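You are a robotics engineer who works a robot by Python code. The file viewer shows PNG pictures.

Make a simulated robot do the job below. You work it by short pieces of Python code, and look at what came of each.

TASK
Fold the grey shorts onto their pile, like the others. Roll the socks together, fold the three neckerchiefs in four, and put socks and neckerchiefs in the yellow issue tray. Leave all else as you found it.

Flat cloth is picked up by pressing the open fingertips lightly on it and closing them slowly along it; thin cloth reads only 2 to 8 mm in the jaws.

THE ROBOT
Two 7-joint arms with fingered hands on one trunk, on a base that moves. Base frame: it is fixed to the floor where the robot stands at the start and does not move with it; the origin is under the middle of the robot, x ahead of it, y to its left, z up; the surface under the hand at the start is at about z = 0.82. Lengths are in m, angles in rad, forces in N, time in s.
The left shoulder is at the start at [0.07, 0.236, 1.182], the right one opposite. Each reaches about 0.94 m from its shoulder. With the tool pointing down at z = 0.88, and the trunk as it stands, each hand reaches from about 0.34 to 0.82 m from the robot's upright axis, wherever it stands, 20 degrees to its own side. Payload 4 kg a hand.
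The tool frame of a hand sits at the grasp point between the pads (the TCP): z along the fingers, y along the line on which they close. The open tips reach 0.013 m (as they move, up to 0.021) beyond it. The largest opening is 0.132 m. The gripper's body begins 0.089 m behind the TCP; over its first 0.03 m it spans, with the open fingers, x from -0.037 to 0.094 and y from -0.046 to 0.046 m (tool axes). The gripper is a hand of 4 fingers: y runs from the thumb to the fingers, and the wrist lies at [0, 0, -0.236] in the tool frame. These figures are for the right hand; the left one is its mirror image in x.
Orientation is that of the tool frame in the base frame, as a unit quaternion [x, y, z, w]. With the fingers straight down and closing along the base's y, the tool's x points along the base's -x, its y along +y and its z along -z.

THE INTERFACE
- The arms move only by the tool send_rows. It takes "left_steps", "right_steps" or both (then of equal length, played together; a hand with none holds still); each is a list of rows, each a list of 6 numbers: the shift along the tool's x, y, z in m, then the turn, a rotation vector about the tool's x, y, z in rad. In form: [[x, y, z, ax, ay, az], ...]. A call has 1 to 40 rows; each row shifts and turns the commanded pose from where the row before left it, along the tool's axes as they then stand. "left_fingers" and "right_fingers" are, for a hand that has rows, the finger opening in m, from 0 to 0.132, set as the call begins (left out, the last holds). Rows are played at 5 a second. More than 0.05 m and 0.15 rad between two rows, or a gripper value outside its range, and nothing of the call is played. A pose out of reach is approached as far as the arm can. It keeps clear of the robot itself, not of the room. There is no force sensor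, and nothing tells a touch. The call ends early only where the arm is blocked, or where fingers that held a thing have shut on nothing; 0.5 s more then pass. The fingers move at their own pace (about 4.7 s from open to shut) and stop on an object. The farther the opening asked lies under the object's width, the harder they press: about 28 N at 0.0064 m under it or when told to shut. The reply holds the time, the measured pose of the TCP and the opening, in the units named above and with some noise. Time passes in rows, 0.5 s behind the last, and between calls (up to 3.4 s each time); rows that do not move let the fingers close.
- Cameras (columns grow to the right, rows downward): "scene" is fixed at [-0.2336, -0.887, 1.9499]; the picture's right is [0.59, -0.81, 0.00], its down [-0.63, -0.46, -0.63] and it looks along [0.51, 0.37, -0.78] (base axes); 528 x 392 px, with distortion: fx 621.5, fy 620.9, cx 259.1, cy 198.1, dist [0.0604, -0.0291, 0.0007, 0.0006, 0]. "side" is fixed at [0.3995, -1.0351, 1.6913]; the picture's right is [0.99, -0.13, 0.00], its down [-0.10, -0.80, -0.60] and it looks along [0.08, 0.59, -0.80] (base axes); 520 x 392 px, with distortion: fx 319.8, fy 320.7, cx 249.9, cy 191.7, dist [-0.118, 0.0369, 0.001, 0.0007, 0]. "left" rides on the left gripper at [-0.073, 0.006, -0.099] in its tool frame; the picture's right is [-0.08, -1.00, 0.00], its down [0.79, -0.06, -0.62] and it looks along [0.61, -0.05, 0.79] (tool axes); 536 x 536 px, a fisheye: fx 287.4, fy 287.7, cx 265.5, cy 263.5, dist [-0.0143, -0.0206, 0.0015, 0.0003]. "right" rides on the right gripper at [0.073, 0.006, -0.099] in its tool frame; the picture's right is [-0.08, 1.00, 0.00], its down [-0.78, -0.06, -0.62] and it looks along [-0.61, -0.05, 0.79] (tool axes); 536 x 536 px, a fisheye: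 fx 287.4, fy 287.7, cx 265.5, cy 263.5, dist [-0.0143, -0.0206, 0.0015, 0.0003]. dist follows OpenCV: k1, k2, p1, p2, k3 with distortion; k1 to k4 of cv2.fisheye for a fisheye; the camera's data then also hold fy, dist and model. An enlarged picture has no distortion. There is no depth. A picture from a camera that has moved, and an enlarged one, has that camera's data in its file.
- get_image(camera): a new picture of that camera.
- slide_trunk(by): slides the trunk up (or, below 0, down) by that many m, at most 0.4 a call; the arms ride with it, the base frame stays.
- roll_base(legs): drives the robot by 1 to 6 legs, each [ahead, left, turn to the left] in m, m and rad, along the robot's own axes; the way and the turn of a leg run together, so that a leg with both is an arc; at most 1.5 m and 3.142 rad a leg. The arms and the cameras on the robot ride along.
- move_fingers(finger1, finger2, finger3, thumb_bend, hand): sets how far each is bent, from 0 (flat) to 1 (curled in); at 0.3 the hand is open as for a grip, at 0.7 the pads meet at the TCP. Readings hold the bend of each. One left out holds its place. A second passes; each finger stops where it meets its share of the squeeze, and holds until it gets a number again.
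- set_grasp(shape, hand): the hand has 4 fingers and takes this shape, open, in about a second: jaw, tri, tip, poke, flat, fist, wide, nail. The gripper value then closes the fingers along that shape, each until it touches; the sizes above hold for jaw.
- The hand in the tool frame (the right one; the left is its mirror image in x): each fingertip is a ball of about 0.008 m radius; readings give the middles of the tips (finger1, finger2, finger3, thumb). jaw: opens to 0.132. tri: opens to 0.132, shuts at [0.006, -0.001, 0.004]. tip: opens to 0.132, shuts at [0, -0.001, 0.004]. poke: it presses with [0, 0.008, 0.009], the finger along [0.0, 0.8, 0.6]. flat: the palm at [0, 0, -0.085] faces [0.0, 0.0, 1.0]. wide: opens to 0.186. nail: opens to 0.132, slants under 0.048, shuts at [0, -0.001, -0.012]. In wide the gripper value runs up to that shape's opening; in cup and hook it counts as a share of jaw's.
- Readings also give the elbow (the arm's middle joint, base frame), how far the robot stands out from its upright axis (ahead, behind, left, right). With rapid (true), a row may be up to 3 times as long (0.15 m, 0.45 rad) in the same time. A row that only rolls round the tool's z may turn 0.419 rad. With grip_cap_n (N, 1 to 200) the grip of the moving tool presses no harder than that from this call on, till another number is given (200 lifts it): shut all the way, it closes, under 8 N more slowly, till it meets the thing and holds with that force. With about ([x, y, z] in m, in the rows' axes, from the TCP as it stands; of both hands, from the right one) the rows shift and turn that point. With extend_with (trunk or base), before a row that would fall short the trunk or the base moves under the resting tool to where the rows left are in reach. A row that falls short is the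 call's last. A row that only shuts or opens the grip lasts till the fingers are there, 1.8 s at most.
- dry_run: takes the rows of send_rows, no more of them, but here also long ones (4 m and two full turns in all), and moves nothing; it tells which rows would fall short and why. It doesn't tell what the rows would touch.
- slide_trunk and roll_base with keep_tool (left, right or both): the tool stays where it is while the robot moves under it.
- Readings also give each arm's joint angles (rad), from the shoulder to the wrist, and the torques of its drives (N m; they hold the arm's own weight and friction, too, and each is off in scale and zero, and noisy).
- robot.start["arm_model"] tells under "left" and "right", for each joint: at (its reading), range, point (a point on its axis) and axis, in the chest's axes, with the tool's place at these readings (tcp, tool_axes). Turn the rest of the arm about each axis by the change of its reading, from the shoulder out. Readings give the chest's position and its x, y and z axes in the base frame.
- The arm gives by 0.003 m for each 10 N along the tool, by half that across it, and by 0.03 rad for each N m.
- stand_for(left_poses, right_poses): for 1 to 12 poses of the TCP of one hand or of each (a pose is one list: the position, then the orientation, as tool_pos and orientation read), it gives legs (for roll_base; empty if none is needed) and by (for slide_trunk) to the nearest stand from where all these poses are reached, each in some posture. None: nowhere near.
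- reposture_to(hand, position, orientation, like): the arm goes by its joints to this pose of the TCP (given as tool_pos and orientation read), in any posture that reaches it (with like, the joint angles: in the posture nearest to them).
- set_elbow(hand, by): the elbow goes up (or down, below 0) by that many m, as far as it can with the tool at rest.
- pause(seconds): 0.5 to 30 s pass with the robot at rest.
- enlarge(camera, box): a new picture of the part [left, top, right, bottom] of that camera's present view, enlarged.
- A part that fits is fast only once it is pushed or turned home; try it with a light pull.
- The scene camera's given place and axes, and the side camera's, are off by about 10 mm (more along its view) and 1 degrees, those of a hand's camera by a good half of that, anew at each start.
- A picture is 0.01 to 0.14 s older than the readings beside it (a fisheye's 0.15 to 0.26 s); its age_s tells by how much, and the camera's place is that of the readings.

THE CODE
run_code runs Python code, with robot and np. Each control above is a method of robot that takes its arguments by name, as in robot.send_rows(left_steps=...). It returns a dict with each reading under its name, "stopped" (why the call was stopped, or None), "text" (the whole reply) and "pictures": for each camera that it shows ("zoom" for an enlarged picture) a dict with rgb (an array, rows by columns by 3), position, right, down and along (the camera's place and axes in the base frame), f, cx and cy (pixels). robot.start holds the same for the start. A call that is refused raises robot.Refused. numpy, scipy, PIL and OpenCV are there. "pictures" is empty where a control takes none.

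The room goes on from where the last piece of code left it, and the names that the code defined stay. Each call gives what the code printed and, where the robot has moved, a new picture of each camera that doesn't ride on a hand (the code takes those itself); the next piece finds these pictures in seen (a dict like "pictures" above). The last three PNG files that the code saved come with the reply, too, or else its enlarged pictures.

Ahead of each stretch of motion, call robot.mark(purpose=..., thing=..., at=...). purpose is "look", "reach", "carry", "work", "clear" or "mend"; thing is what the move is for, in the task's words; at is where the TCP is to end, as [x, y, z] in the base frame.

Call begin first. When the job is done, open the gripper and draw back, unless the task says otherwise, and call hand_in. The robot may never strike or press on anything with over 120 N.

Request:
begin()

```text
The code runs in /workdir/runs/start0.
time_s: 0.0
left_tool_pos: [0.5519, -0.0815, 1.0418]
left_orientation: [0.004, 1.0, 0.003, -0.002]
left_grip_width: 0.1318
left_shape: jaw
left_bend: [0.3, 0.3, 0.3, 0.3]
left_fingertips: [[-0.0224, 0.0735, 0.0052], [0.0004, 0.074, 0.0053], [0.0229, 0.0747, 0.0051], [0.0003, -0.0763, 0.0036]]
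left_joint angles: [2.211, -0.182, -2.059, 1.18, -1.264, 0.808, -1.822]
left_joint torques: [19.32, 6.63, 5.34, -7.92, 0.12, 0.04, -0.2]
left_elbow: [0.3491, 0.1461, 1.3712]
right_tool_pos: [0.4018, -0.5319, 1.0224]
right_orientation: [0.0, 1.0, 0.004, -0.004]
right_grip_width: 0.1319
right_shape: jaw
right_bend: [0.3, 0.3, 0.3, 0.3]
right_fingertips: [[0.0223, 0.0746, 0.0044], [-0.0003, 0.073, 0.0051], [-0.0229, 0.074, 0.0046], [-0.001, -0.0751, 0.0045]]
right_joint angles: [-0.044, 2.217, -0.086, 1.852, -1.241, 0.586, 0.365]
right_joint torques: [9.7, 14.52, 6.51, -2.95, -0.05, 0.19, 0.11]
right_elbow: [0.11, -0.5141, 1.387]
trunk travel left (down, up): [-0.661, 0.279]
robot x, y, heading: [0.0011, 0.0016, 0.003]
stands out: [0.66, 0.29, 0.3, 0.62]
chest position: [0.0035, -0.0028, 1.1814]
chest axes: [[1.0, 0.0, -0.0031], [0.0, 1.0, 0.0022], [0.0031, -0.0022, 1.0]]
at 0 s; pictures: scene, side
```

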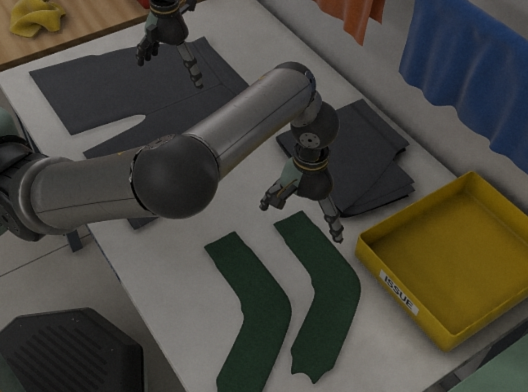

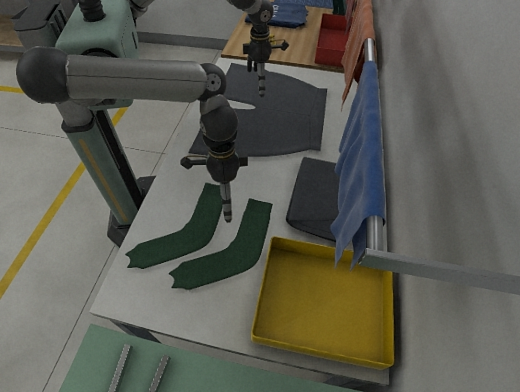

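```python
import numpy as np, cv2
from PIL import Image
print(robot.start.keys())
for k,v in robot.start['pictures'].items():
    print(k,{a:(b if a!='rgb' else b.shape) for a,b in v.items()})
print(robot.start['arm_model'])
def sv(p,name,s=1):
    im=Image.fromarray(np.asarray(p['rgb']).astype(np.uint8))
    if s!=1: im=im.resize((int(im.width*s),int(im.height*s)),Image.LANCZOS)
    im.save(name)
L0=robot.get_image(camera='left'); R0=robot.get_image(camera='right')
print(L0['pictures'].keys())
sv(L0['pictures']['left'],'l.png',1.7); sv(R0['pictures']['right'],'r.png',1.7)
sv(robot.start['pictures']['side'],'s.png',2.4)
```

```text
dict_keys(['stopped', 'text', 'time_s', 'left_tool_pos', 'left_orientation', 'left_grip_width', 'left_shape', 'left_bend', 'left_fingertips', 'left_joint angles', 'left_joint torques', 'left_elbow', 'right_tool_pos', 'right_orientation', 'right_grip_width', 'right_shape', 'right_bend', 'right_fingertips', 'right_joint angles', 'right_joint torques', 'right_elbow', 'trunk travel left (down, up)', 'robot x, y, heading', 'stands out', 'chest position', 'chest axes', 'pictures', 'arm_model'])
scene {'position': array([-0.2336, -0.887 ,  1.9499]), 'right': array([ 0.5906, -0.807 ,  0.    ]), 'down': array([-0.6273, -0.4592, -0.629 ]), 'along': array([ 0.5076,  0.3715, -0.7774]), 'f': 621.5, 'cx': 259.1, 'cy': 198.1, 'fy': 620.9, 'dist': array([ 0.0604, -0.0291,  0.0007,  0.0006,  0.    ]), 'model': 'radial', 'age_s': 0.041, 'rgb': (392, 528, 3)}
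right {'position': array([ 0.329 , -0.526 ,  1.1211]), 'right': array([0.0777, 0.997 , 0.0071]), 'down': array([ 0.7916, -0.066 ,  0.6075]), 'along': array([ 0.6062, -0.0416, -0.7943]), 'f': 287.4, 'cx': 265.5, 'cy': 263.5, 'fy': 287.7, 'dist': array([-0.0143, -0.0206,  0.0015,  0.0003]), 'model': 'fisheye', 'age_s': 0.192, 'rgb': (536, 536, 3)}
left {'position': array([ 0.6243, -0.0758,  1.1403]), 'right': array([ 0.0688, -0.9976, -0.0052]), 'down': array([-0.7824, -0.0572,  0.6202]), 'along': array([-0.619 , -0.0386, -0.7845]), 'f': 287.4, 'cx': 265.5, 'cy': 263.5, 'fy': 287.7, 'dist': array([-0.0143, -0.0206,  0.0015,  0.0003]), 'model': 'fisheye', 'age_s': 0.212, 'rgb': (536, 536, 3)}
side {'position': array([ 0.3995, -1.0351,  1.6913]), 'right': array([ 0.9919, -0.1273,  0.    ]), 'down': array([-0.1023, -0.797 , -0.5952]), 'along': array([ 0.0758,  0.5904, -0.8036]), 'f': 319.8, 'cx': 249.9, 'cy': 191.7, 'fy': 320.7, 'dist': array([-0.118 ,  0.0369,  0.001 ,  0.0007,  0.    ]), 'model': 'radial', 'age_s': 0.022, 'rgb': (392, 520, 3)}
{'left': {'at': [2.21168, -0.18134, -2.05914, 1.18002, -1.26327, 0.80739, -1.82177], 'range': [[-1.15192, 2.96706], [-0.40143, 2.56563], [-2.56563, 2.56563], [0.03491, 2.51327], [-1.46608, 1.46608], [-2.00713, 2.00713], [-3.00197, 3.00197]], 'point': [[0.0664, 0.1649, 0.0001], [0.0664, 0.2382, -0.0001], [0.1483, 0.2195, 0.0615], [0.3445, 0.1487, 0.1905], [0.4894, -0.0905, 0.1549], [0.5446, -0.0768, 0.1008], [0.5448, -0.0768, 0.0458]], 'axis': [[0.0, -1.0, 0.0022], [-0.6003, 0.0018, 0.7997], [-0.7866, 0.179, -0.5909], [0.5978, 0.46, -0.6565], [-0.6685, -0.1658, -0.725], [-0.2406, 0.9706, -0.0001], [-0.0036, -0.0008, 1.0]], 'slides': [False, False, False, False, False, False, False], 'tcp': [0.5454, -0.0766, -0.1355], 'tool_axes': [[-1.0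, 0.008, -0.0036], [0.008, 1.0, 0.0008], [0.0036, 0.0008, -1.0]]}, 'right': {'at': [-0.04451, 2.21674, -0.085, 1.85179, -1.24093, 0.58573, 0.36495], 'range': [[-1.15192, 2.96706], [-0.40143, 2.56563], [-2.56563, 2.56563], [0.03491, 2.51327], [-1.46608, 1.46608], [-2.00713, 2.00713], [-3.00197, 3.00197]], 'point': [[0.0664, -0.1596, 0.0008], [0.0664, -0.2328, 0.001], [0.069, -0.3159, 0.0639], [0.1062, -0.5114, 0.2071], [0.3809, -0.4877, 0.1482], [0.3962, -0.528, 0.0826], [0.396, -0.5278, 0.0276]], 'axis': [[0.0, -1.0, 0.0022], [-0.9991, 0.0001, 0.0414], [0.0249, -0.7972, 0.6032], [0.1177, 0.6016, 0.7901], [0.2993, -0.7801, 0.5494], [0.934, 0.3574, -0.0013], [-0.0027, 0.0035, -1.0]], 'slides': [False, False, False, False, False, False, False], 'tcp': [0.3956, -0.5272, -0.1537], 'tool_axes': [[-1.0, -0.0004, 0.0027], [-0.0004, 1.0, 0.0035], [-0.0027, 0.0035, -1.0]]}}
dict_keys(['left'])
at 0 s; pictures: l.png, r.png, s.png
```

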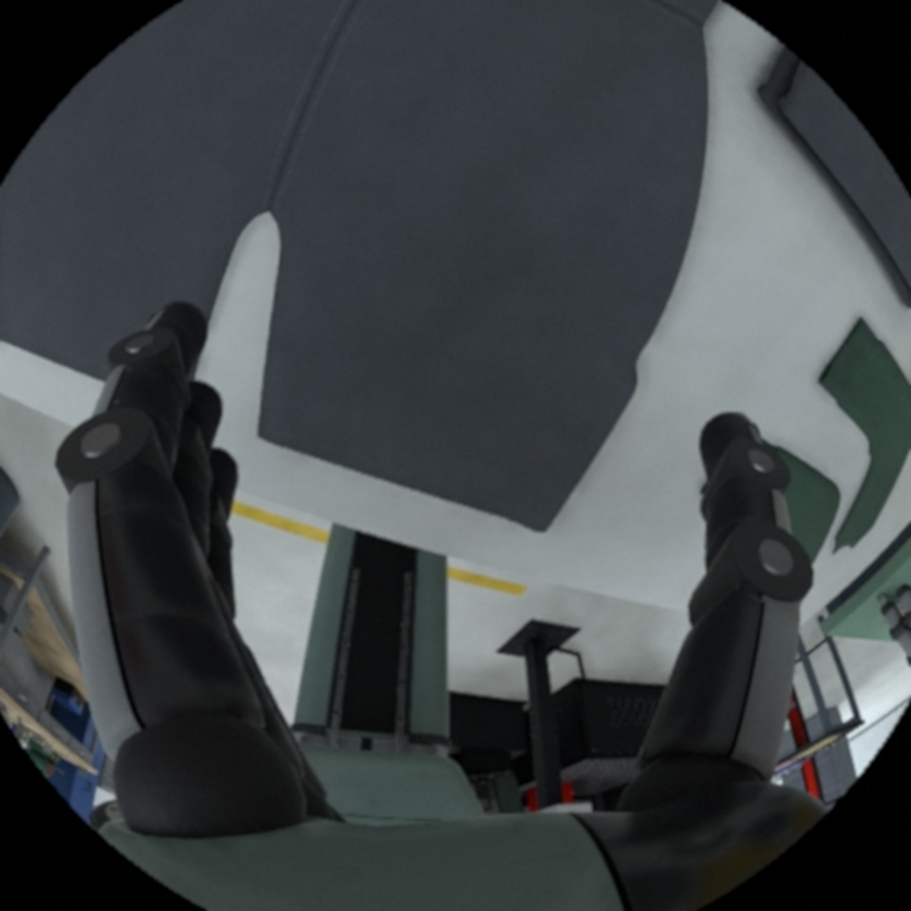

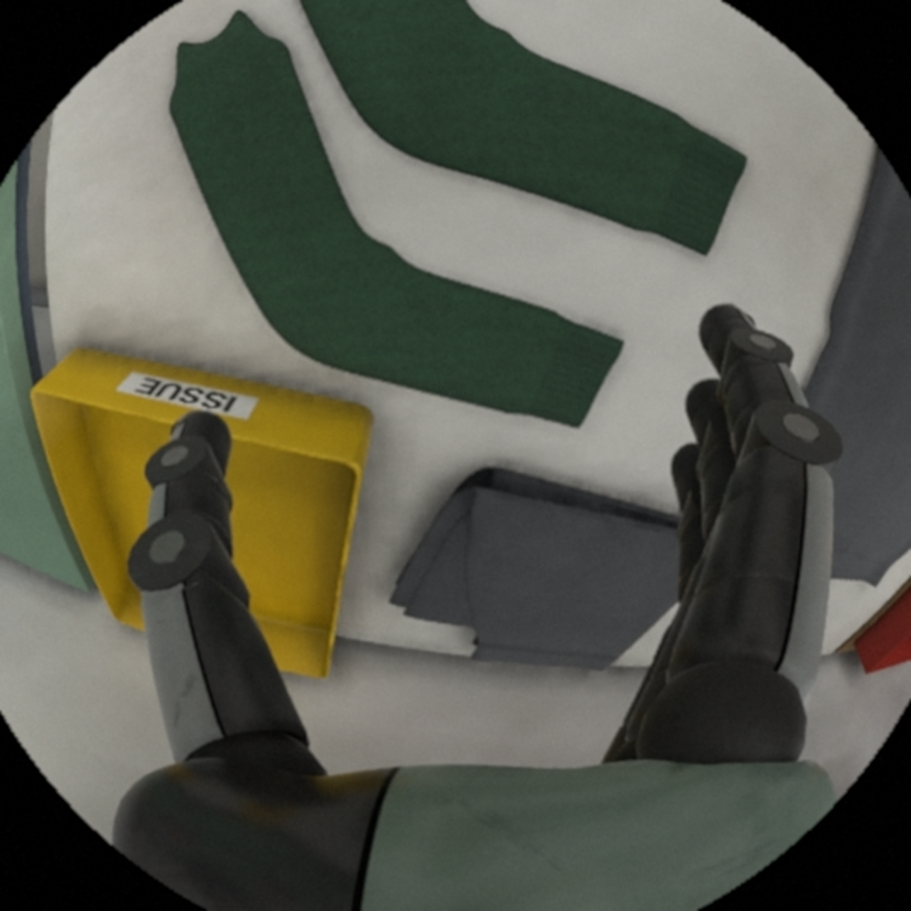

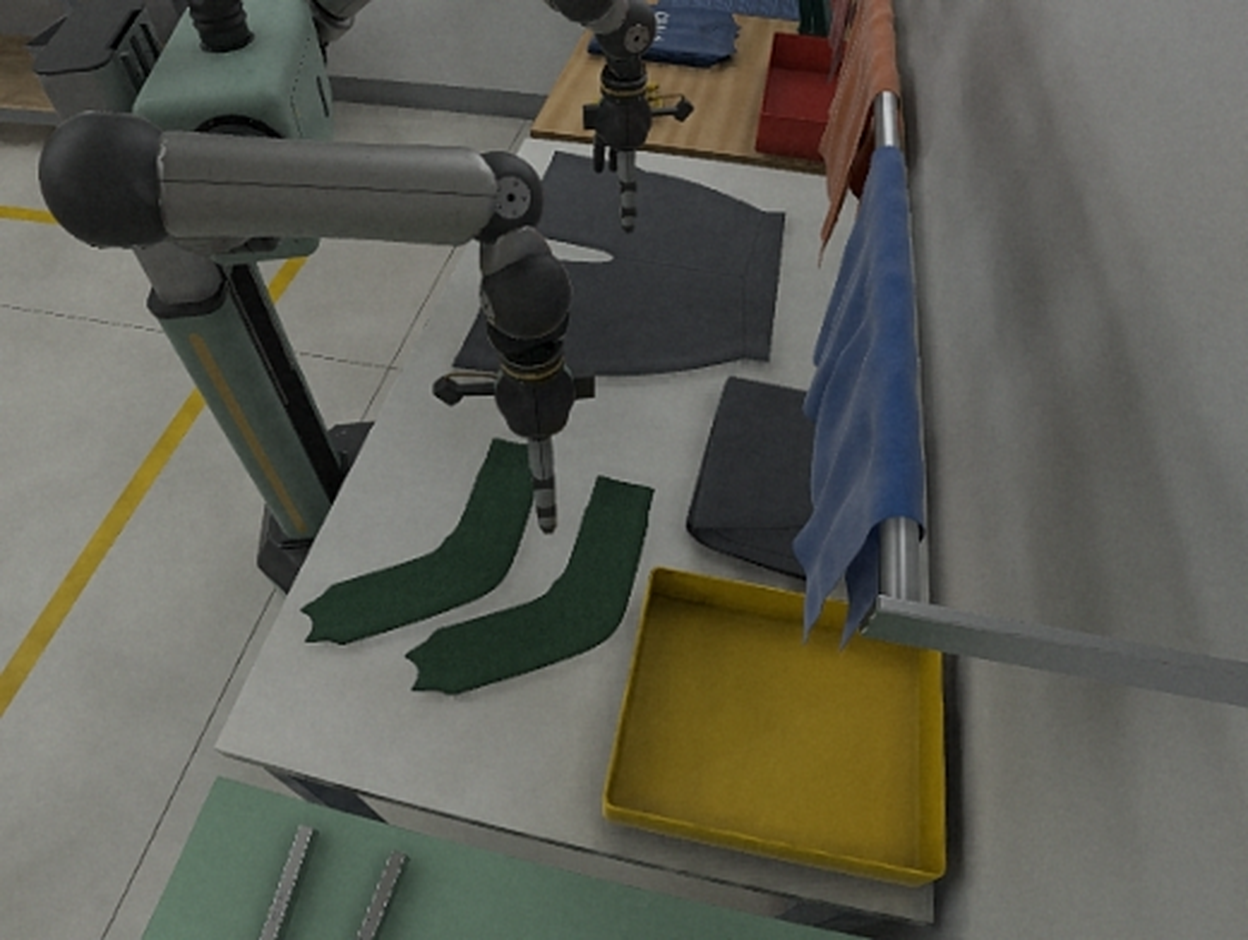

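```python
def zoom(cam,box,name=None):
    r=robot.enlarge(camera=cam,box=box)
    p=r['pictures']['zoom']
    if name: sv(p,name)
    return p
z1=zoom('side',[200,0,400,100],'z1.png')
z2=zoom('scene',[0,0,200,120],'z2.png')
z3=zoom('scene',[280,0,528,200],'z3.png')
print(z1['rgb'].shape,{a:b for a,b in z1.items() if a!='rgb'})
```

```text
(392, 520, 3) {'position': array([ 0.3995, -1.0351,  1.6913]), 'right': array([ 0.9919, -0.1273,  0.    ]), 'down': array([-0.1023, -0.797 , -0.5952]), 'along': array([ 0.0758,  0.5904, -0.8036]), 'f': 783.9, 'cx': 128.1, 'cy': 552.2, 'age_s': 0.022}
at 0 s; pictures: z1.png, z2.png, z3.png
```

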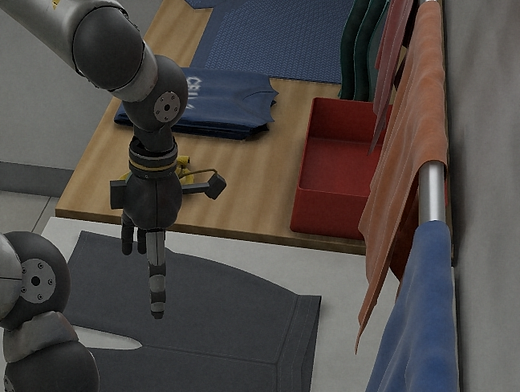

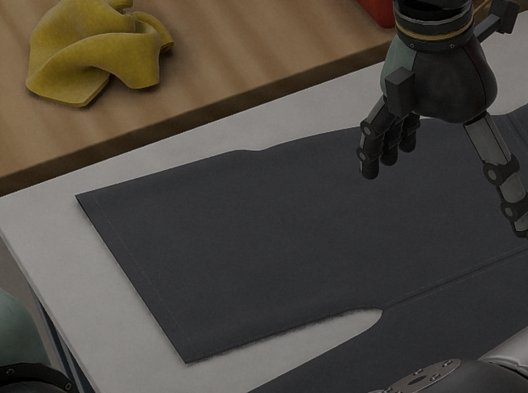

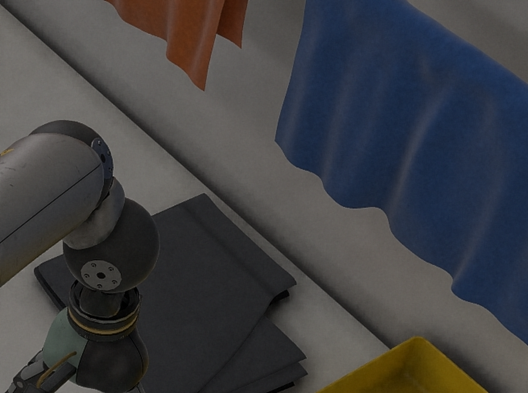

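```python
z1=zoom('side',[310,0,400,70],'z1.png')
z2=zoom('side',[270,140,410,280],'z2.png')
z3=zoom('scene',[265,85,435,230],'z3.png')
```

```text
at 0 s; pictures: z1.png, z2.png, z3.png
```

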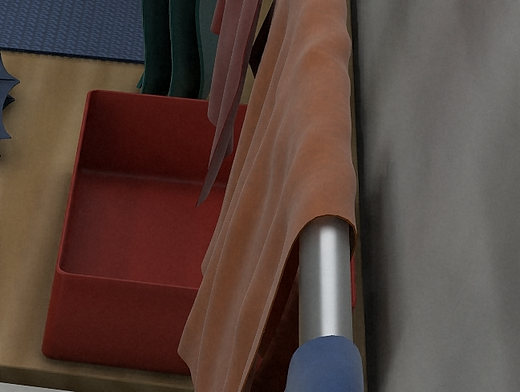

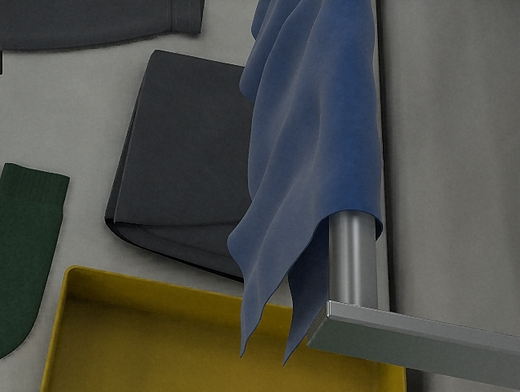

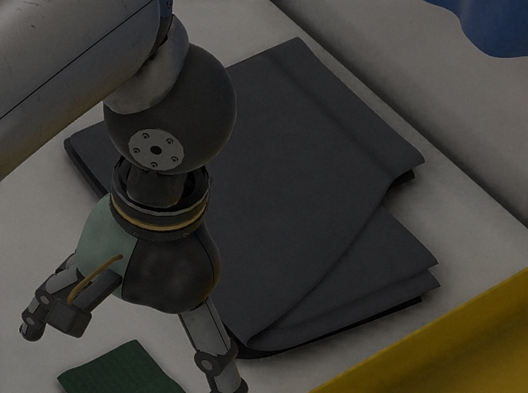

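```python
from scipy.spatial.transform import Rotation as Rot
def camR(p): return np.array([p['right'],p['down'],p['along']],float)
def proj(p,P):
    P=np.asarray(P,float); sh=P.shape[:-1]
    c=(P.reshape(-1,3)-np.array(p['position']))@camR(p).T
    fy=p.get('fy',p['f']); m=p.get('model'); d=p.get('dist')
    if m=='fisheye':
        r=np.hypot(c[:,0],c[:,1])+1e-12; th=np.arctan2(r,c[:,2])
        td=th*(1+d[0]*th**2+d[1]*th**4+d[2]*th**6+d[3]*th**8)
        x=td*c[:,0]/r; y=td*c[:,1]/r
        bad=th>1.3
    else:
        z=np.where(c[:,2]>1e-3,c[:,2],1e-3)
        x=c[:,0]/z; y=c[:,1]/z; bad=c[:,2]<=1e-3
        if m=='radial':
            r2=x*x+y*y; k=1+d[0]*r2+d[1]*r2**2+d[4]*r2**3
            bad=bad|(r2>1.6)
            x,y=x*k+2*d[2]*x*y+d[3]*(r2+2*x*x), y*k+d[2]*(r2+2*y*y)+2*d[3]*x*y
    uv=np.stack([p['f']*x+p['cx'],fy*y+p['cy']],-1)
    uv[bad]=-1000
    return uv.reshape(sh+(2,))
def ray(p,u,v):
    fy=p.get('fy',p['f']); m=p.get('model'); d=p.get('dist')
    x=(u-p['cx'])/p['f']; y=(v-p['cy'])/fy
    if m=='fisheye':
        td=np.hypot(x,y)+1e-12; th=td
        for _ in range(20): th=td/(1+d[0]*th**2+d[1]*th**4+d[2]*th**6+d[3]*th**8)
        c=np.array([np.sin(th)*x/td,np.sin(th)*y/td,np.cos(th)])
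    elif m=='radial':
        K=np.array([[p['f'],0,p['cx']],[0,fy,p['cy']],[0,0,1]])
        q=cv2.undistortPointsIter(np.array([[[u,v]]],float),K,np.array(d),None,None,(3,50,1e-9))[0,0]
        c=np.array([q[0],q[1],1.])
    else: c=np.array([x,y,1.])
    w=c@camR(p); return w/np.linalg.norm(w)
def onz(p,u,v,z=0.82):
    w=ray(p,u,v); o=np.array(p['position']); return o+w*(z-o[2])/w[2]
def tri(obs):
    A=np.zeros((3,3));b=np.zeros(3)
    for p,u,v in obs:
        w=ray(p,u,v);M=np.eye(3)-np.outer(w,w);A+=M;b+=M@np.array(p['position'])
    X=np.linalg.solve(A,b)
    return X,[float(np.linalg.norm(np.cross(X-p['position'],ray(p,u,v)))) for p,u,v in obs]
def ortho(p,xr,yr,z=0.82,res=0.001,grid=0.05,gain=1.0,gamma=1.0):
    # picture: up = +x, left = +y
    xs=np.arange(xr[1],xr[0],-res); ys=np.arange(yr[1],yr[0],-res)
    X,Y=np.meshgrid(xs,ys,indexing='ij')
    uv=proj(p,np.stack([X,Y,np.full_like(X,z)],-1)).astype(np.float32)
    im=cv2.remap(np.asarray(p['rgb']).astype(np.uint8),uv[...,0],uv[...,1],cv2.INTER_CUBIC)
    im=(np.clip((im/255.)**gamma*gain,0,1)*255).astype(np.uint8)
    if grid:
        ov=im.copy()
        for gx in np.arange(np.ceil(xr[0]/grid)*grid,xr[1],grid):
            r=int(round((xr[1]-gx)/res)); cv2.line(ov,(0,r),(im.shape[1],r),(0,255,255),1)
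        for gy in np.arange(np.ceil(yr[0]/grid)*grid,yr[1],grid):
            c=int(round((yr[1]-gy)/res)); cv2.line(ov,(c,0),(c,im.shape[0]),(0,255,255),1)
        im=cv2.addWeighted(ov,0.25,im,0.75,0)
        for gx in np.arange(np.ceil(xr[0]/grid)*grid,xr[1],grid):
            r=int(round((xr[1]-gx)/res)); cv2.putText(im,'%.2f'%gx,(2,r-2),0,0.38,(255,60,60),1,cv2.LINE_AA)
        for gy in np.arange(np.ceil(yr[0]/grid)*grid,yr[1],grid):
            c=int(round((yr[1]-gy)/res)); cv2.putText(im,'%.2f'%gy,(c+2,11),0,0.38,(255,60,60),1,cv2.LINE_AA)
    return im
def save(im,name): Image.fromarray(im).save(name)
S=robot.start['pictures']
save(ortho(S['side'],(0.05,0.95),(-1.0,0.6),res=0.00125,grid=0.1,gamma=0.7),'o1.png')
save(ortho(S['scene'],(0.05,0.95),(-1.0,0.6),res=0.00125,grid=0.1,gamma=0.7),'o2.png')
a=ortho(S['left'],(0.05,0.95),(-1.0,0.6),res=0.00125,grid=0.1,gamma=0.7);b=ortho(S['right'],(0.05,0.95),(-1.0,0.6),res=0.00125,grid=0.1,gamma=0.7)
save(np.vstack([a,b]),'o3.png')
```

```text
at 0 s; pictures: o1.png, o2.png, o3.png
```

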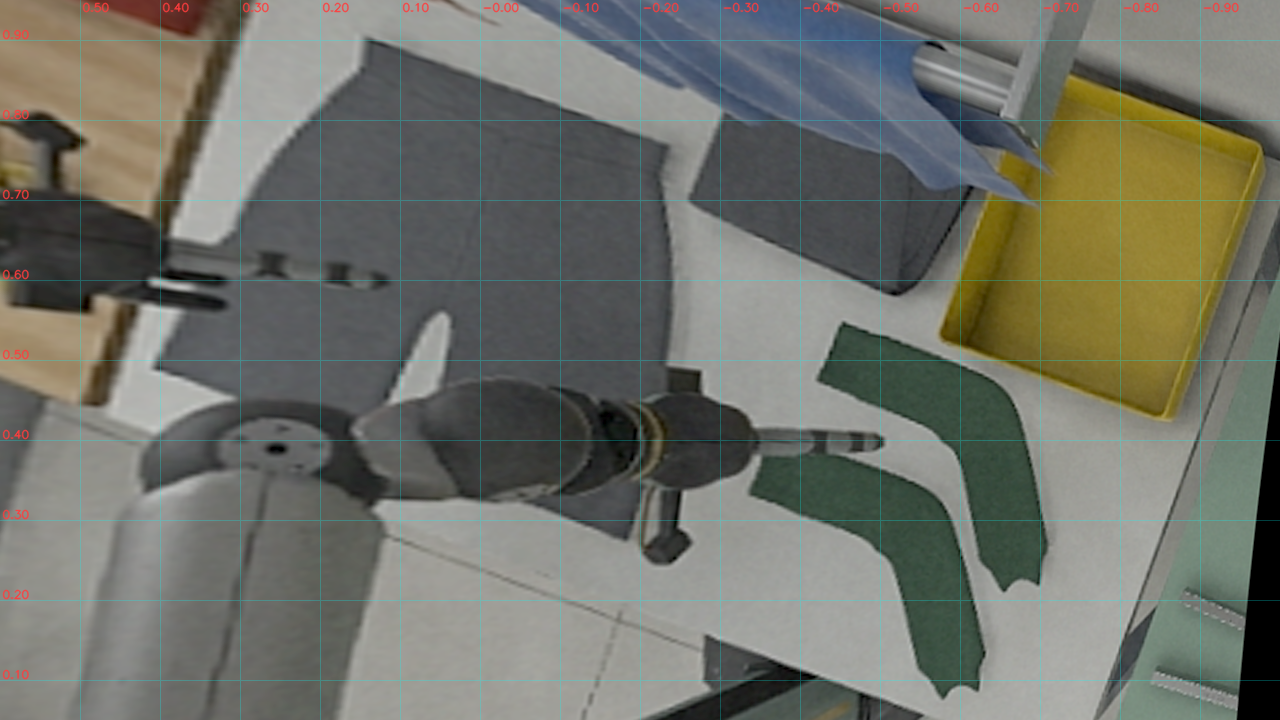

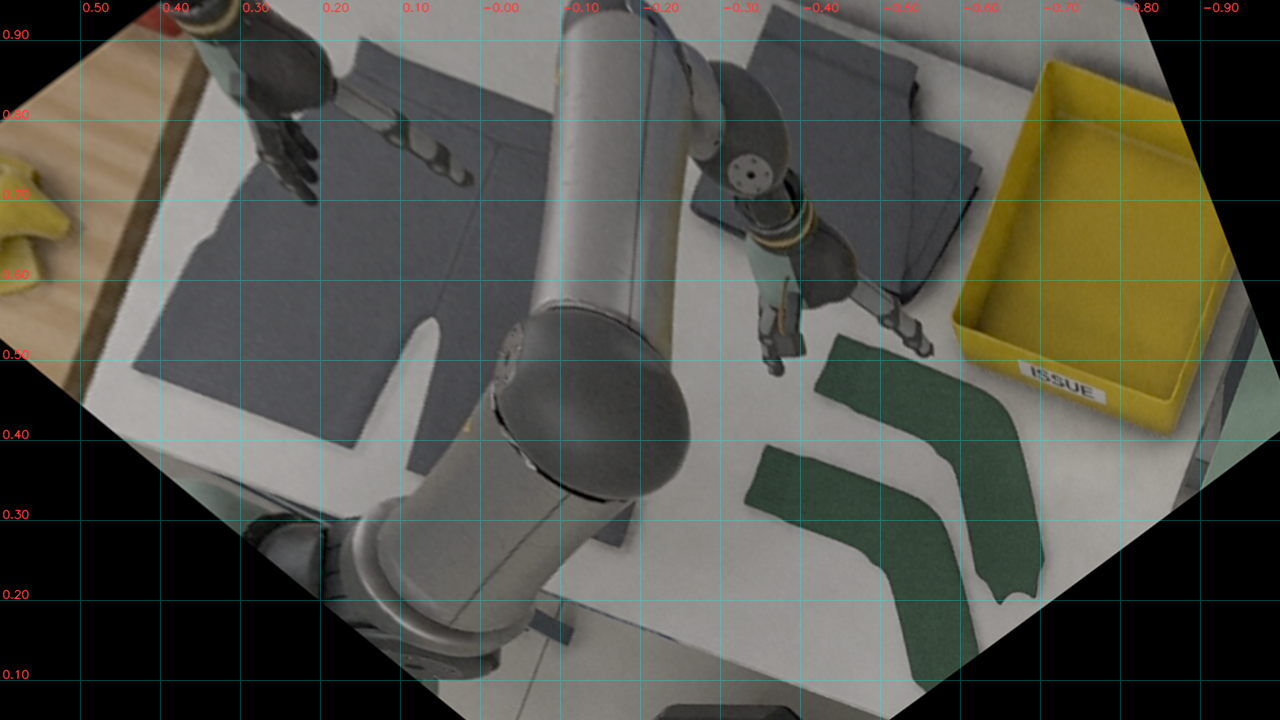

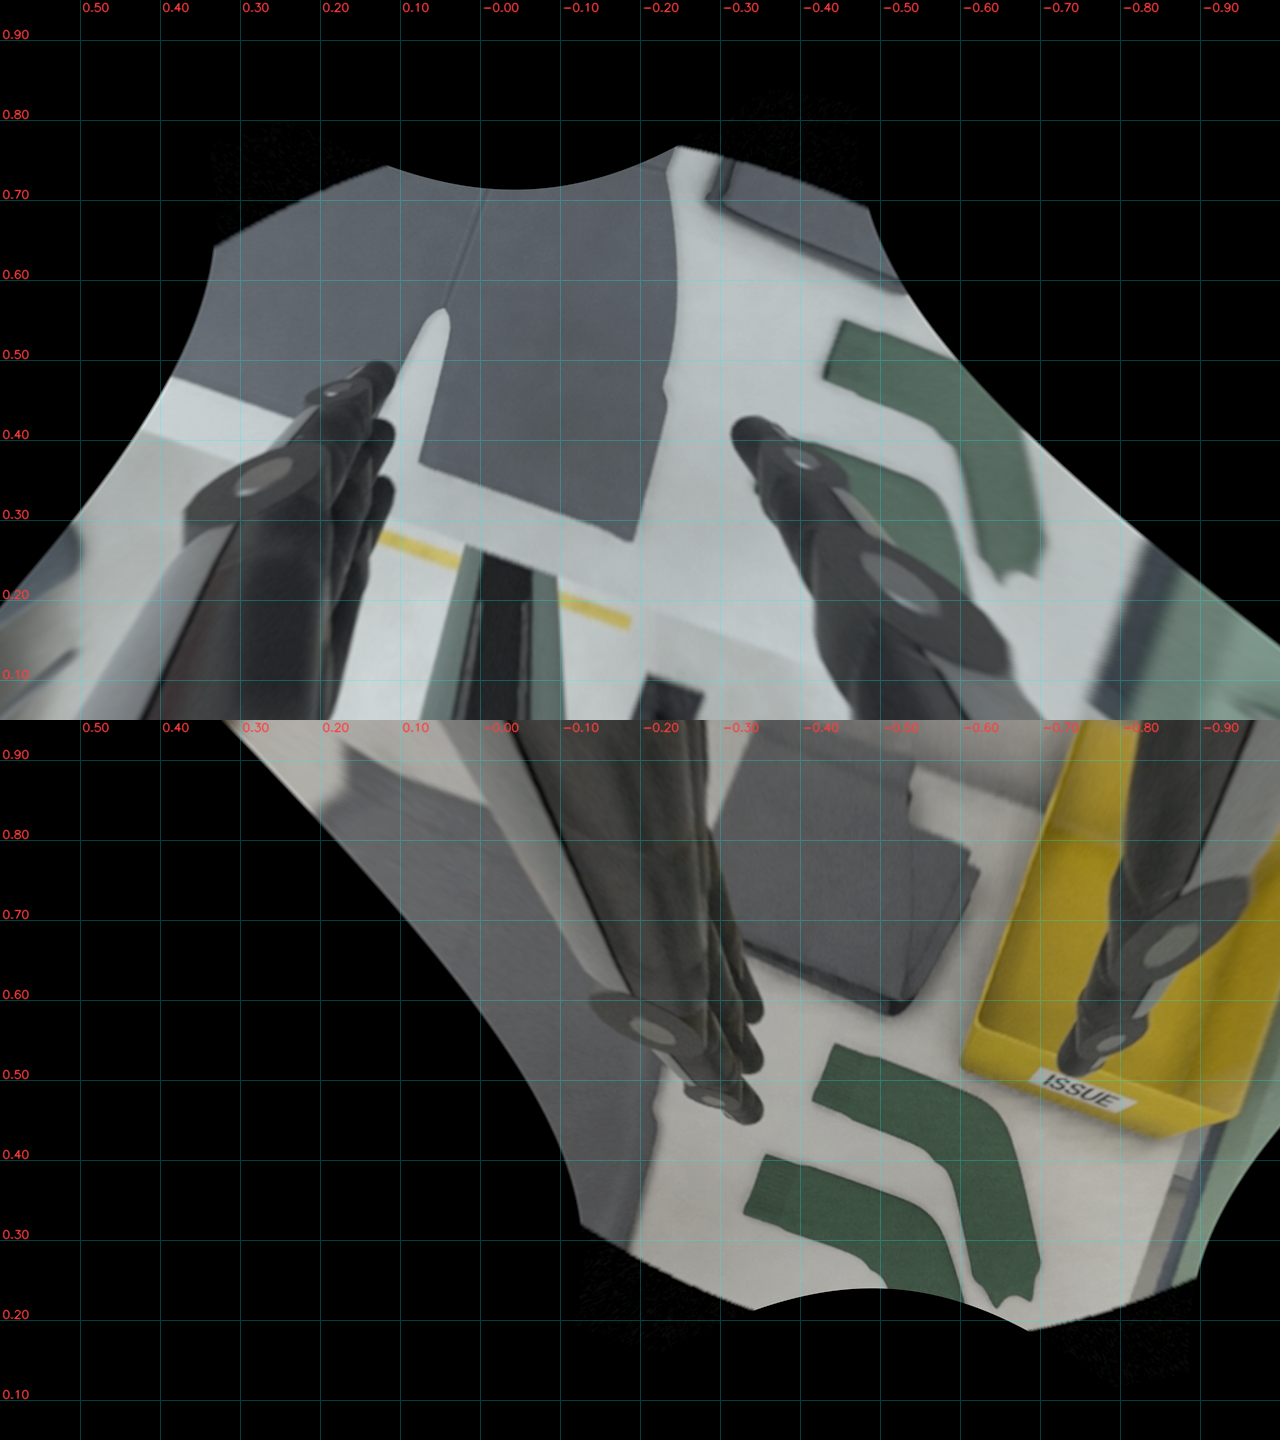

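```python
import time
TH=np.radians(-20.2)
U=np.array([np.cos(TH),np.sin(TH),0]);V=np.array([-np.sin(TH),np.cos(TH),0]);Z=np.array([0,0,1.])
RT=np.stack([U,V,Z],1)
def B(t): return np.asarray(t,float)@RT.T
def T(b): return np.asarray(b,float)@RT
def toT(p):
    q=dict(p)
    for k in ['position','right','down','along']: q[k]=T(p[k])
    return q
np.set_printoptions(precision=4,suppress=True,linewidth=150)
sc,sd=toT(S['scene']),toT(S['side'])
print('orange front right corner',tri([(sc,362,44),(sd,342.5,110)]))
print('orange back right corner',tri([(sc,381,22),(sd,355,82)]))
print('blue front left',tri([(sc,399,72),(sd,335,172)]))
print(sd['position'],sc['position'])
save(ortho(sd,(0.15,1.1),(-0.8,0.8),res=0.00125,grid=0.1,gamma=0.7),'o1.png')
save(ortho(sc,(0.15,1.1),(-0.8,0.8),res=0.00125,grid=0.1,gamma=0.7),'o2.png')
sv(S['scene'],'s.png',2.4)
```

```text
orange front right corner (array([ 0.8143, -0.1832,  1.1893]), [0.003942328343196422, 0.003942328343196175])
orange back right corner (array([ 0.8153, -0.2197,  1.2787]), [0.01845026104279329, 0.01845026104279315])
blue front left (array([ 0.8203, -0.3092,  1.1576]), [0.033443515024698826, 0.0334435150246987])
[ 0.7323 -0.8335  1.6913] [ 0.087  -0.9131  1.9499]
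at 0 s; pictures: o1.png, o2.png, s.png
```

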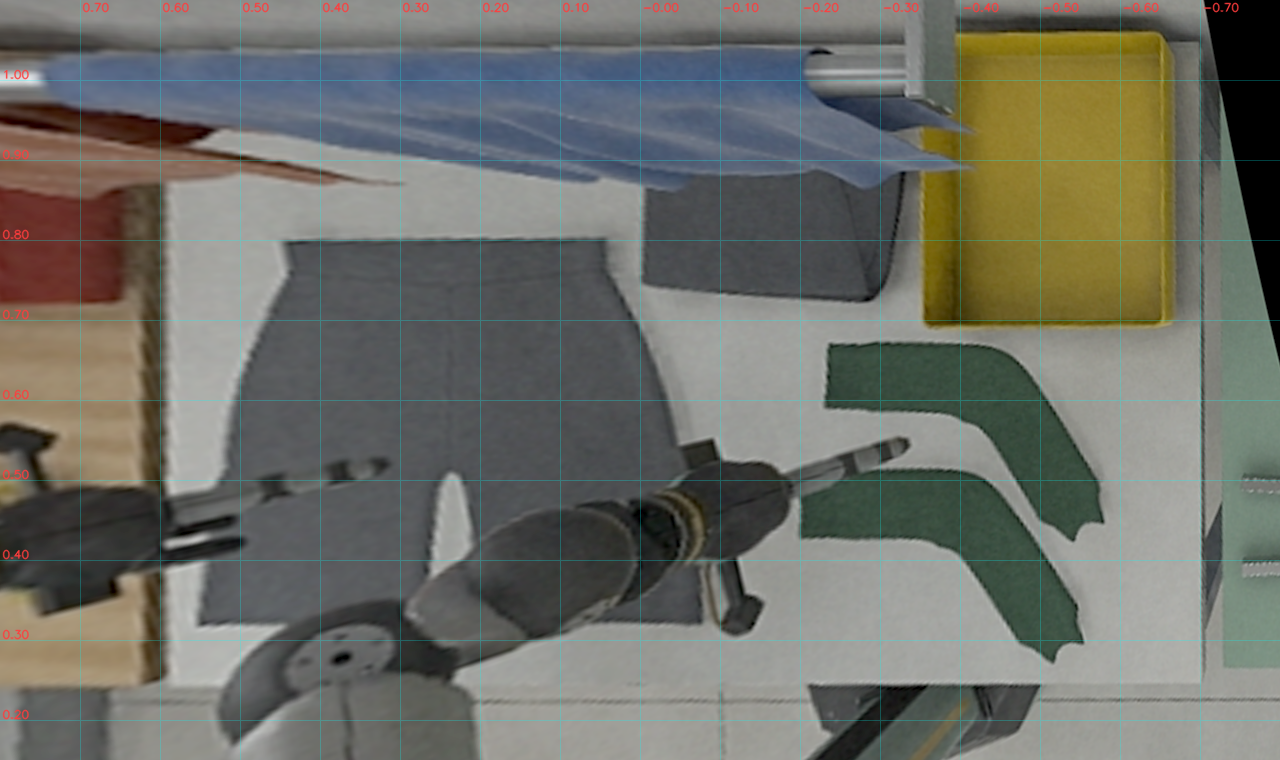

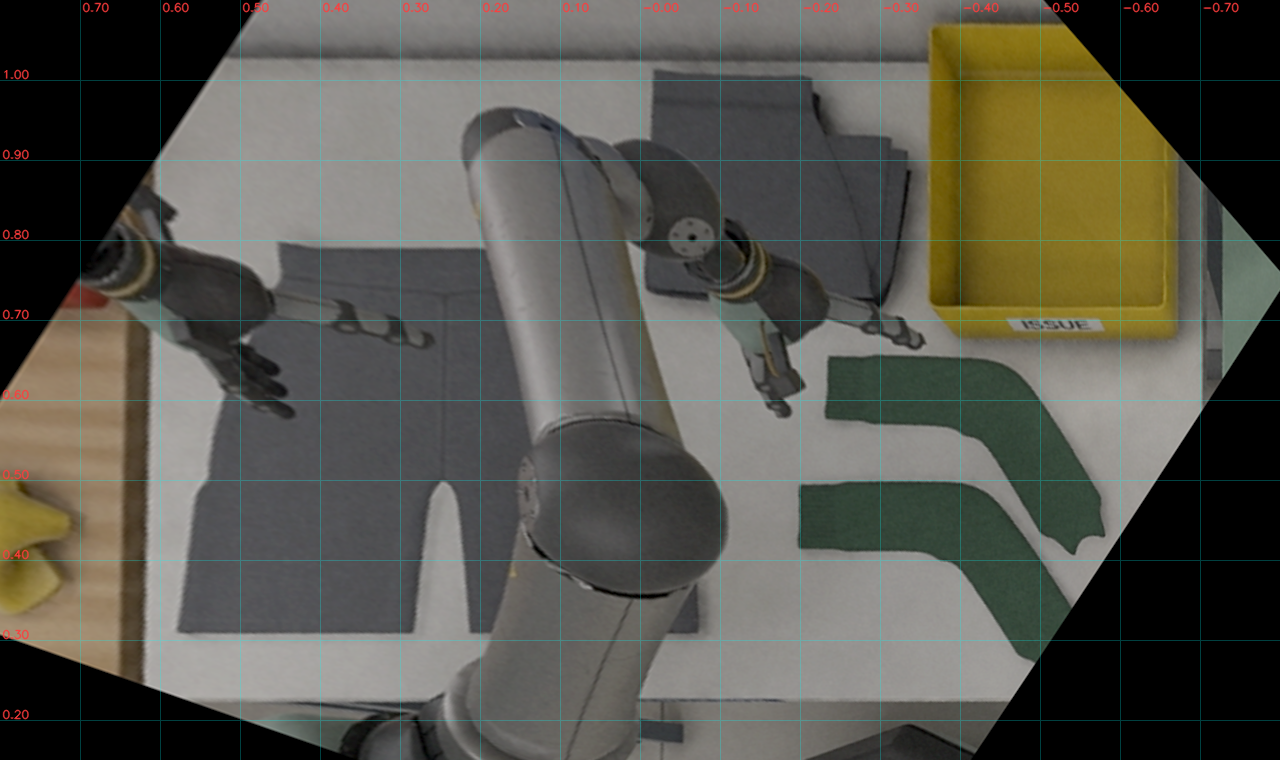

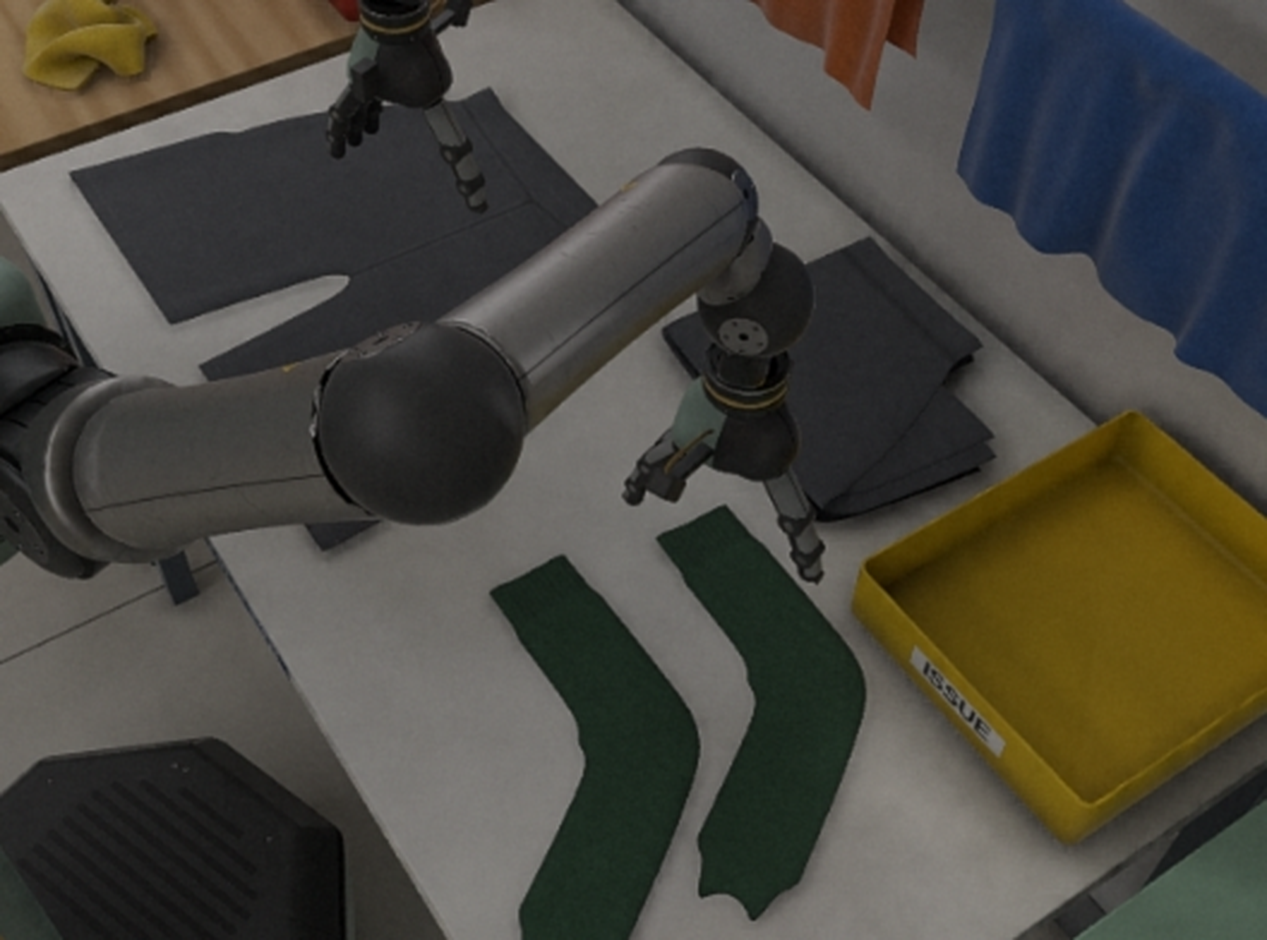

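```python
CORR={}  # cam -> (dpos, drotvec) ; fixed cams in table frame, hand cams in camera frame
def corr(p,cam):
    q=toT(p)
    if cam in CORR:
        dp,dw=CORR[cam]
        if cam in('left','right'):
            C=camR(toT(p['_base'])) if '_base' in p else camR(q)
            dp=dp@C; dw=dw@C
        Rm=Rot.from_rotvec(dw).as_matrix()
        q['position']=q['position']+dp
        for k in['right','down','along']: q[k]=Rm@q[k]
    return q
def pic(cam):
    p=robot.get_image(camera=cam)['pictures'][cam]; return corr(p,cam)
def zpic(cam,box,base=None):
    p=dict(robot.enlarge(camera=cam,box=[int(b) for b in box])['pictures']['zoom'])
    if base is not None: p['_base']=base
    return corr(p,cam)
def hiortho(cam,xr,yr,z=0.82,res=0.001,grid=0.05,gamma=0.7,gain=1.0,tile=130,ret=False):
    raw=robot.get_image(camera=cam)['pictures'][cam]; p=corr(raw,cam)
    H,W=p['rgb'].shape[:2]
    xs=np.arange(xr[1],xr[0],-res); ys=np.arange(yr[1],yr[0],-res)
    X,Y=np.meshgrid(xs,ys,indexing='ij'); P=np.stack([X,Y,np.full_like(X,z)],-1)
    uv=proj(p,P); ok=(uv[...,0]>=0)&(uv[...,0]<W)&(uv[...,1]>=0)&(uv[...,1]<H)
    im=cv2.remap(p['rgb'],uv[...,0].astype(np.float32),uv[...,1].astype(np.float32),cv2.INTER_CUBIC)
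    if ok.any():
        u0,u1,v0,v1=uv[ok][:,0].min(),uv[ok][:,0].max(),uv[ok][:,1].min(),uv[ok][:,1].max()
        th=tile*H/W
        nu=int(np.ceil((u1-u0)/tile)); nv=int(np.ceil((v1-v0)/th))
        for i in range(nu):
            for j in range(nv):
                a,b=u0+(u1-u0)*i/nu,u0+(u1-u0)*(i+1)/nu; c,d=v0+(v1-v0)*j/nv,v0+(v1-v0)*(j+1)/nv
                m=ok&(uv[...,0]>=a)&(uv[...,0]<=b)&(uv[...,1]>=c)&(uv[...,1]<=d)
                if m.sum()<20: continue
                try: q=zpic(cam,[max(0,a-6),max(0,c-6),min(W,b+7),min(H,d+7)],raw)
                except Exception as e: continue
                w=proj(q,P).astype(np.float32); h2,w2=q['rgb'].shape[:2]
                m&=(w[...,0]>=0)&(w[...,0]<w2-1)&(w[...,1]>=0)&(w[...,1]<h2-1)
                t=cv2.remap(q['rgb'],w[...,0],w[...,1],cv2.INTER_LINEAR); im[m]=t[m]
    im=(np.clip((im/255.)**gamma*gain,0,1)*255).astype(np.uint8)
    return gridov(im,xr,yr,res,grid) if grid else im
def gridov(im,xr,yr,res,grid):
    im=np.ascontiguousarray(im); ov=im.copy()
    gxs=np.arange(np.ceil(xr[0]/grid)*grid,xr[1],grid); gys=np.arange(np.ceil(yr[0]/grid)*grid,yr[1],grid)
    for gx in gxs: r=int(round((xr[1]-gx)/res)); cv2.line(ov,(0,r),(im.shape[1],r),(0,255,255),1)
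    for gy in gys: c=int(round((yr[1]-gy)/res)); cv2.line(ov,(c,0),(c,im.shape[0]),(0,255,255),1)
    im=cv2.addWeighted(ov,0.2,im,0.8,0)
    for gx in gxs: r=int(round((xr[1]-gx)/res)); cv2.putText(im,'%.2f'%gx,(2,r-2),0,0.38,(255,60,60),1,cv2.LINE_AA)
    for gy in gys: c=int(round((yr[1]-gy)/res)); cv2.putText(im,'%.2f'%gy,(c+2,11),0,0.38,(255,60,60),1,cv2.LINE_AA)
    return im
t0=time.time()
XR=(0.2,1.1);YR=(-0.75,0.65)
O={}
O['side']=hiortho('side',XR,YR,grid=0); print(time.time()-t0)
O['scene']=hiortho('scene',XR,YR,grid=0,tile=200); print(time.time()-t0)
save(gridov(O['side'],XR,YR,0.001,0.1),'o1.png');save(gridov(O['scene'],XR,YR,0.001,0.1),'o2.png')
lf=toT(S['left'])
print('post foot',onz(lf,537/1.7,636/1.7,0.0))
```

```text
6.487241506576538
11.940016746520996
post foot [-1.0731 -1.0453  0.    ]
at 0 s; pictures: o1.png, o2.png
```

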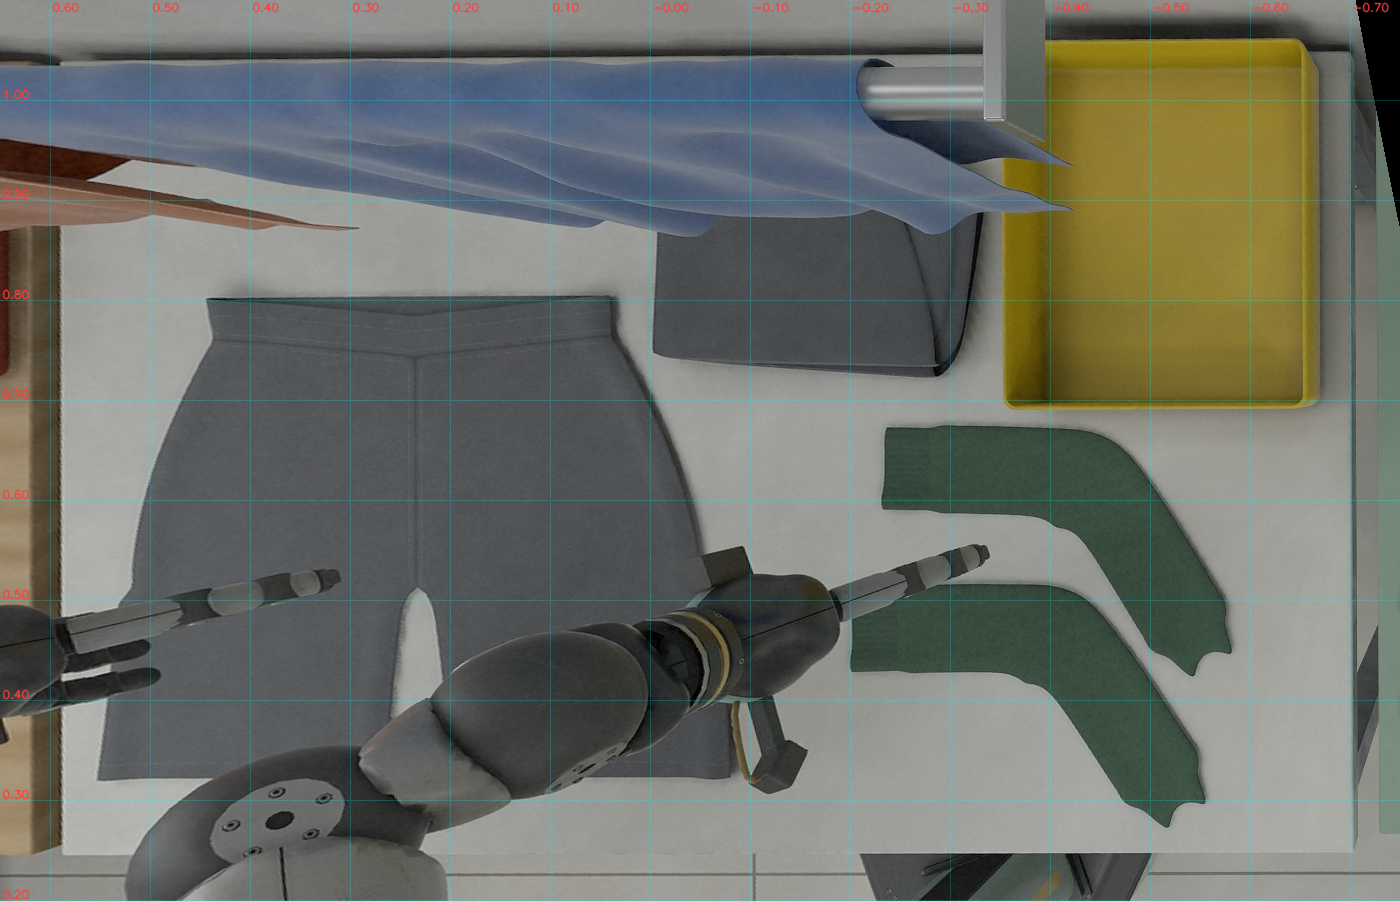

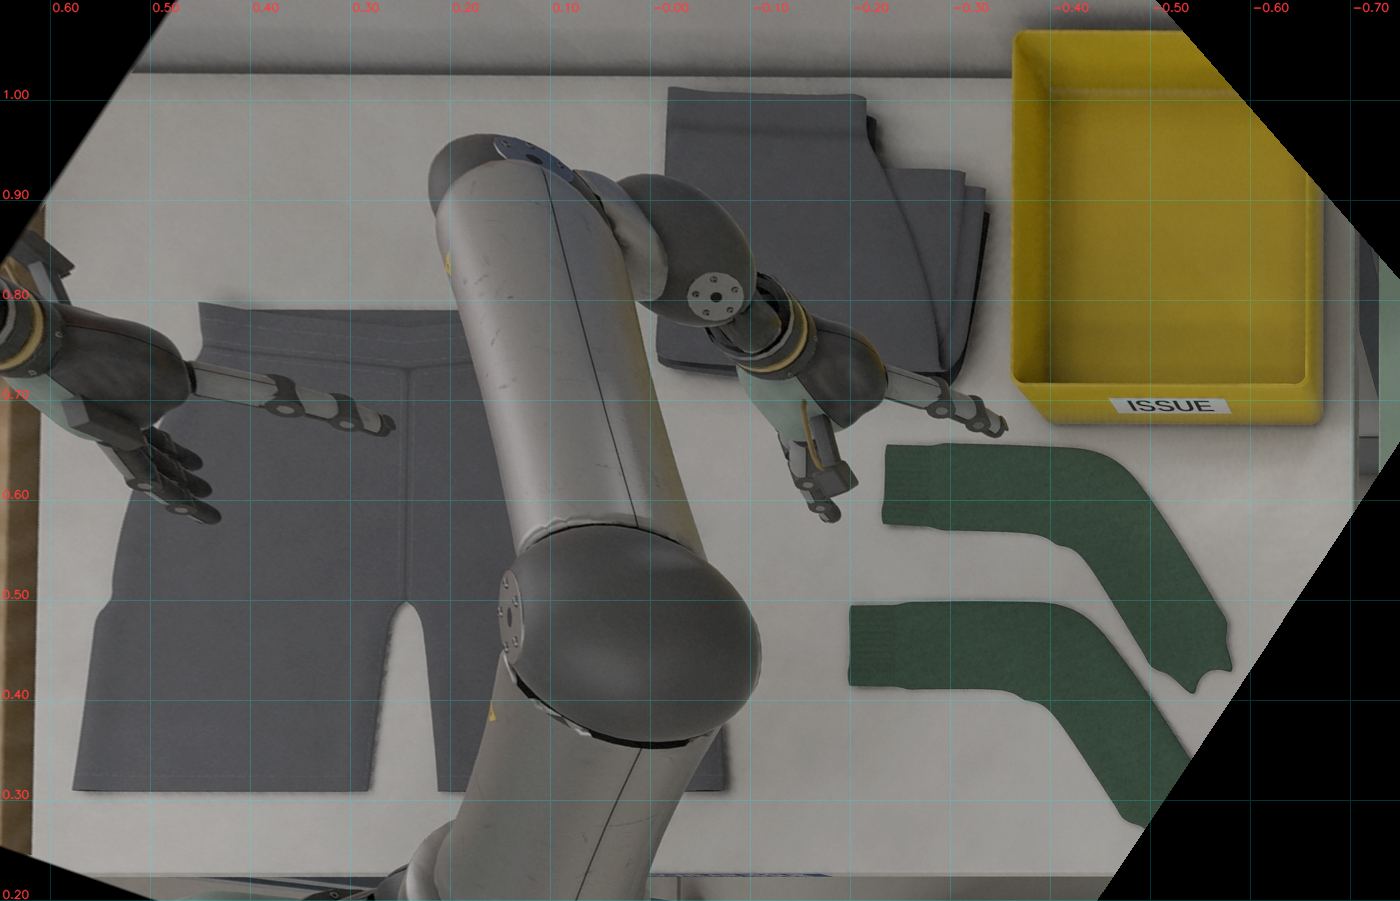

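```python
O['left']=hiortho('left',XR,YR,grid=0,tile=140)
O['right']=hiortho('right',XR,YR,grid=0,tile=140)
save(gridov(O['left'],XR,YR,0.001,0.1),'o1.png');save(gridov(O['right'],XR,YR,0.001,0.1),'o2.png')
```

```text
at 0 s; pictures: o1.png, o2.png
```

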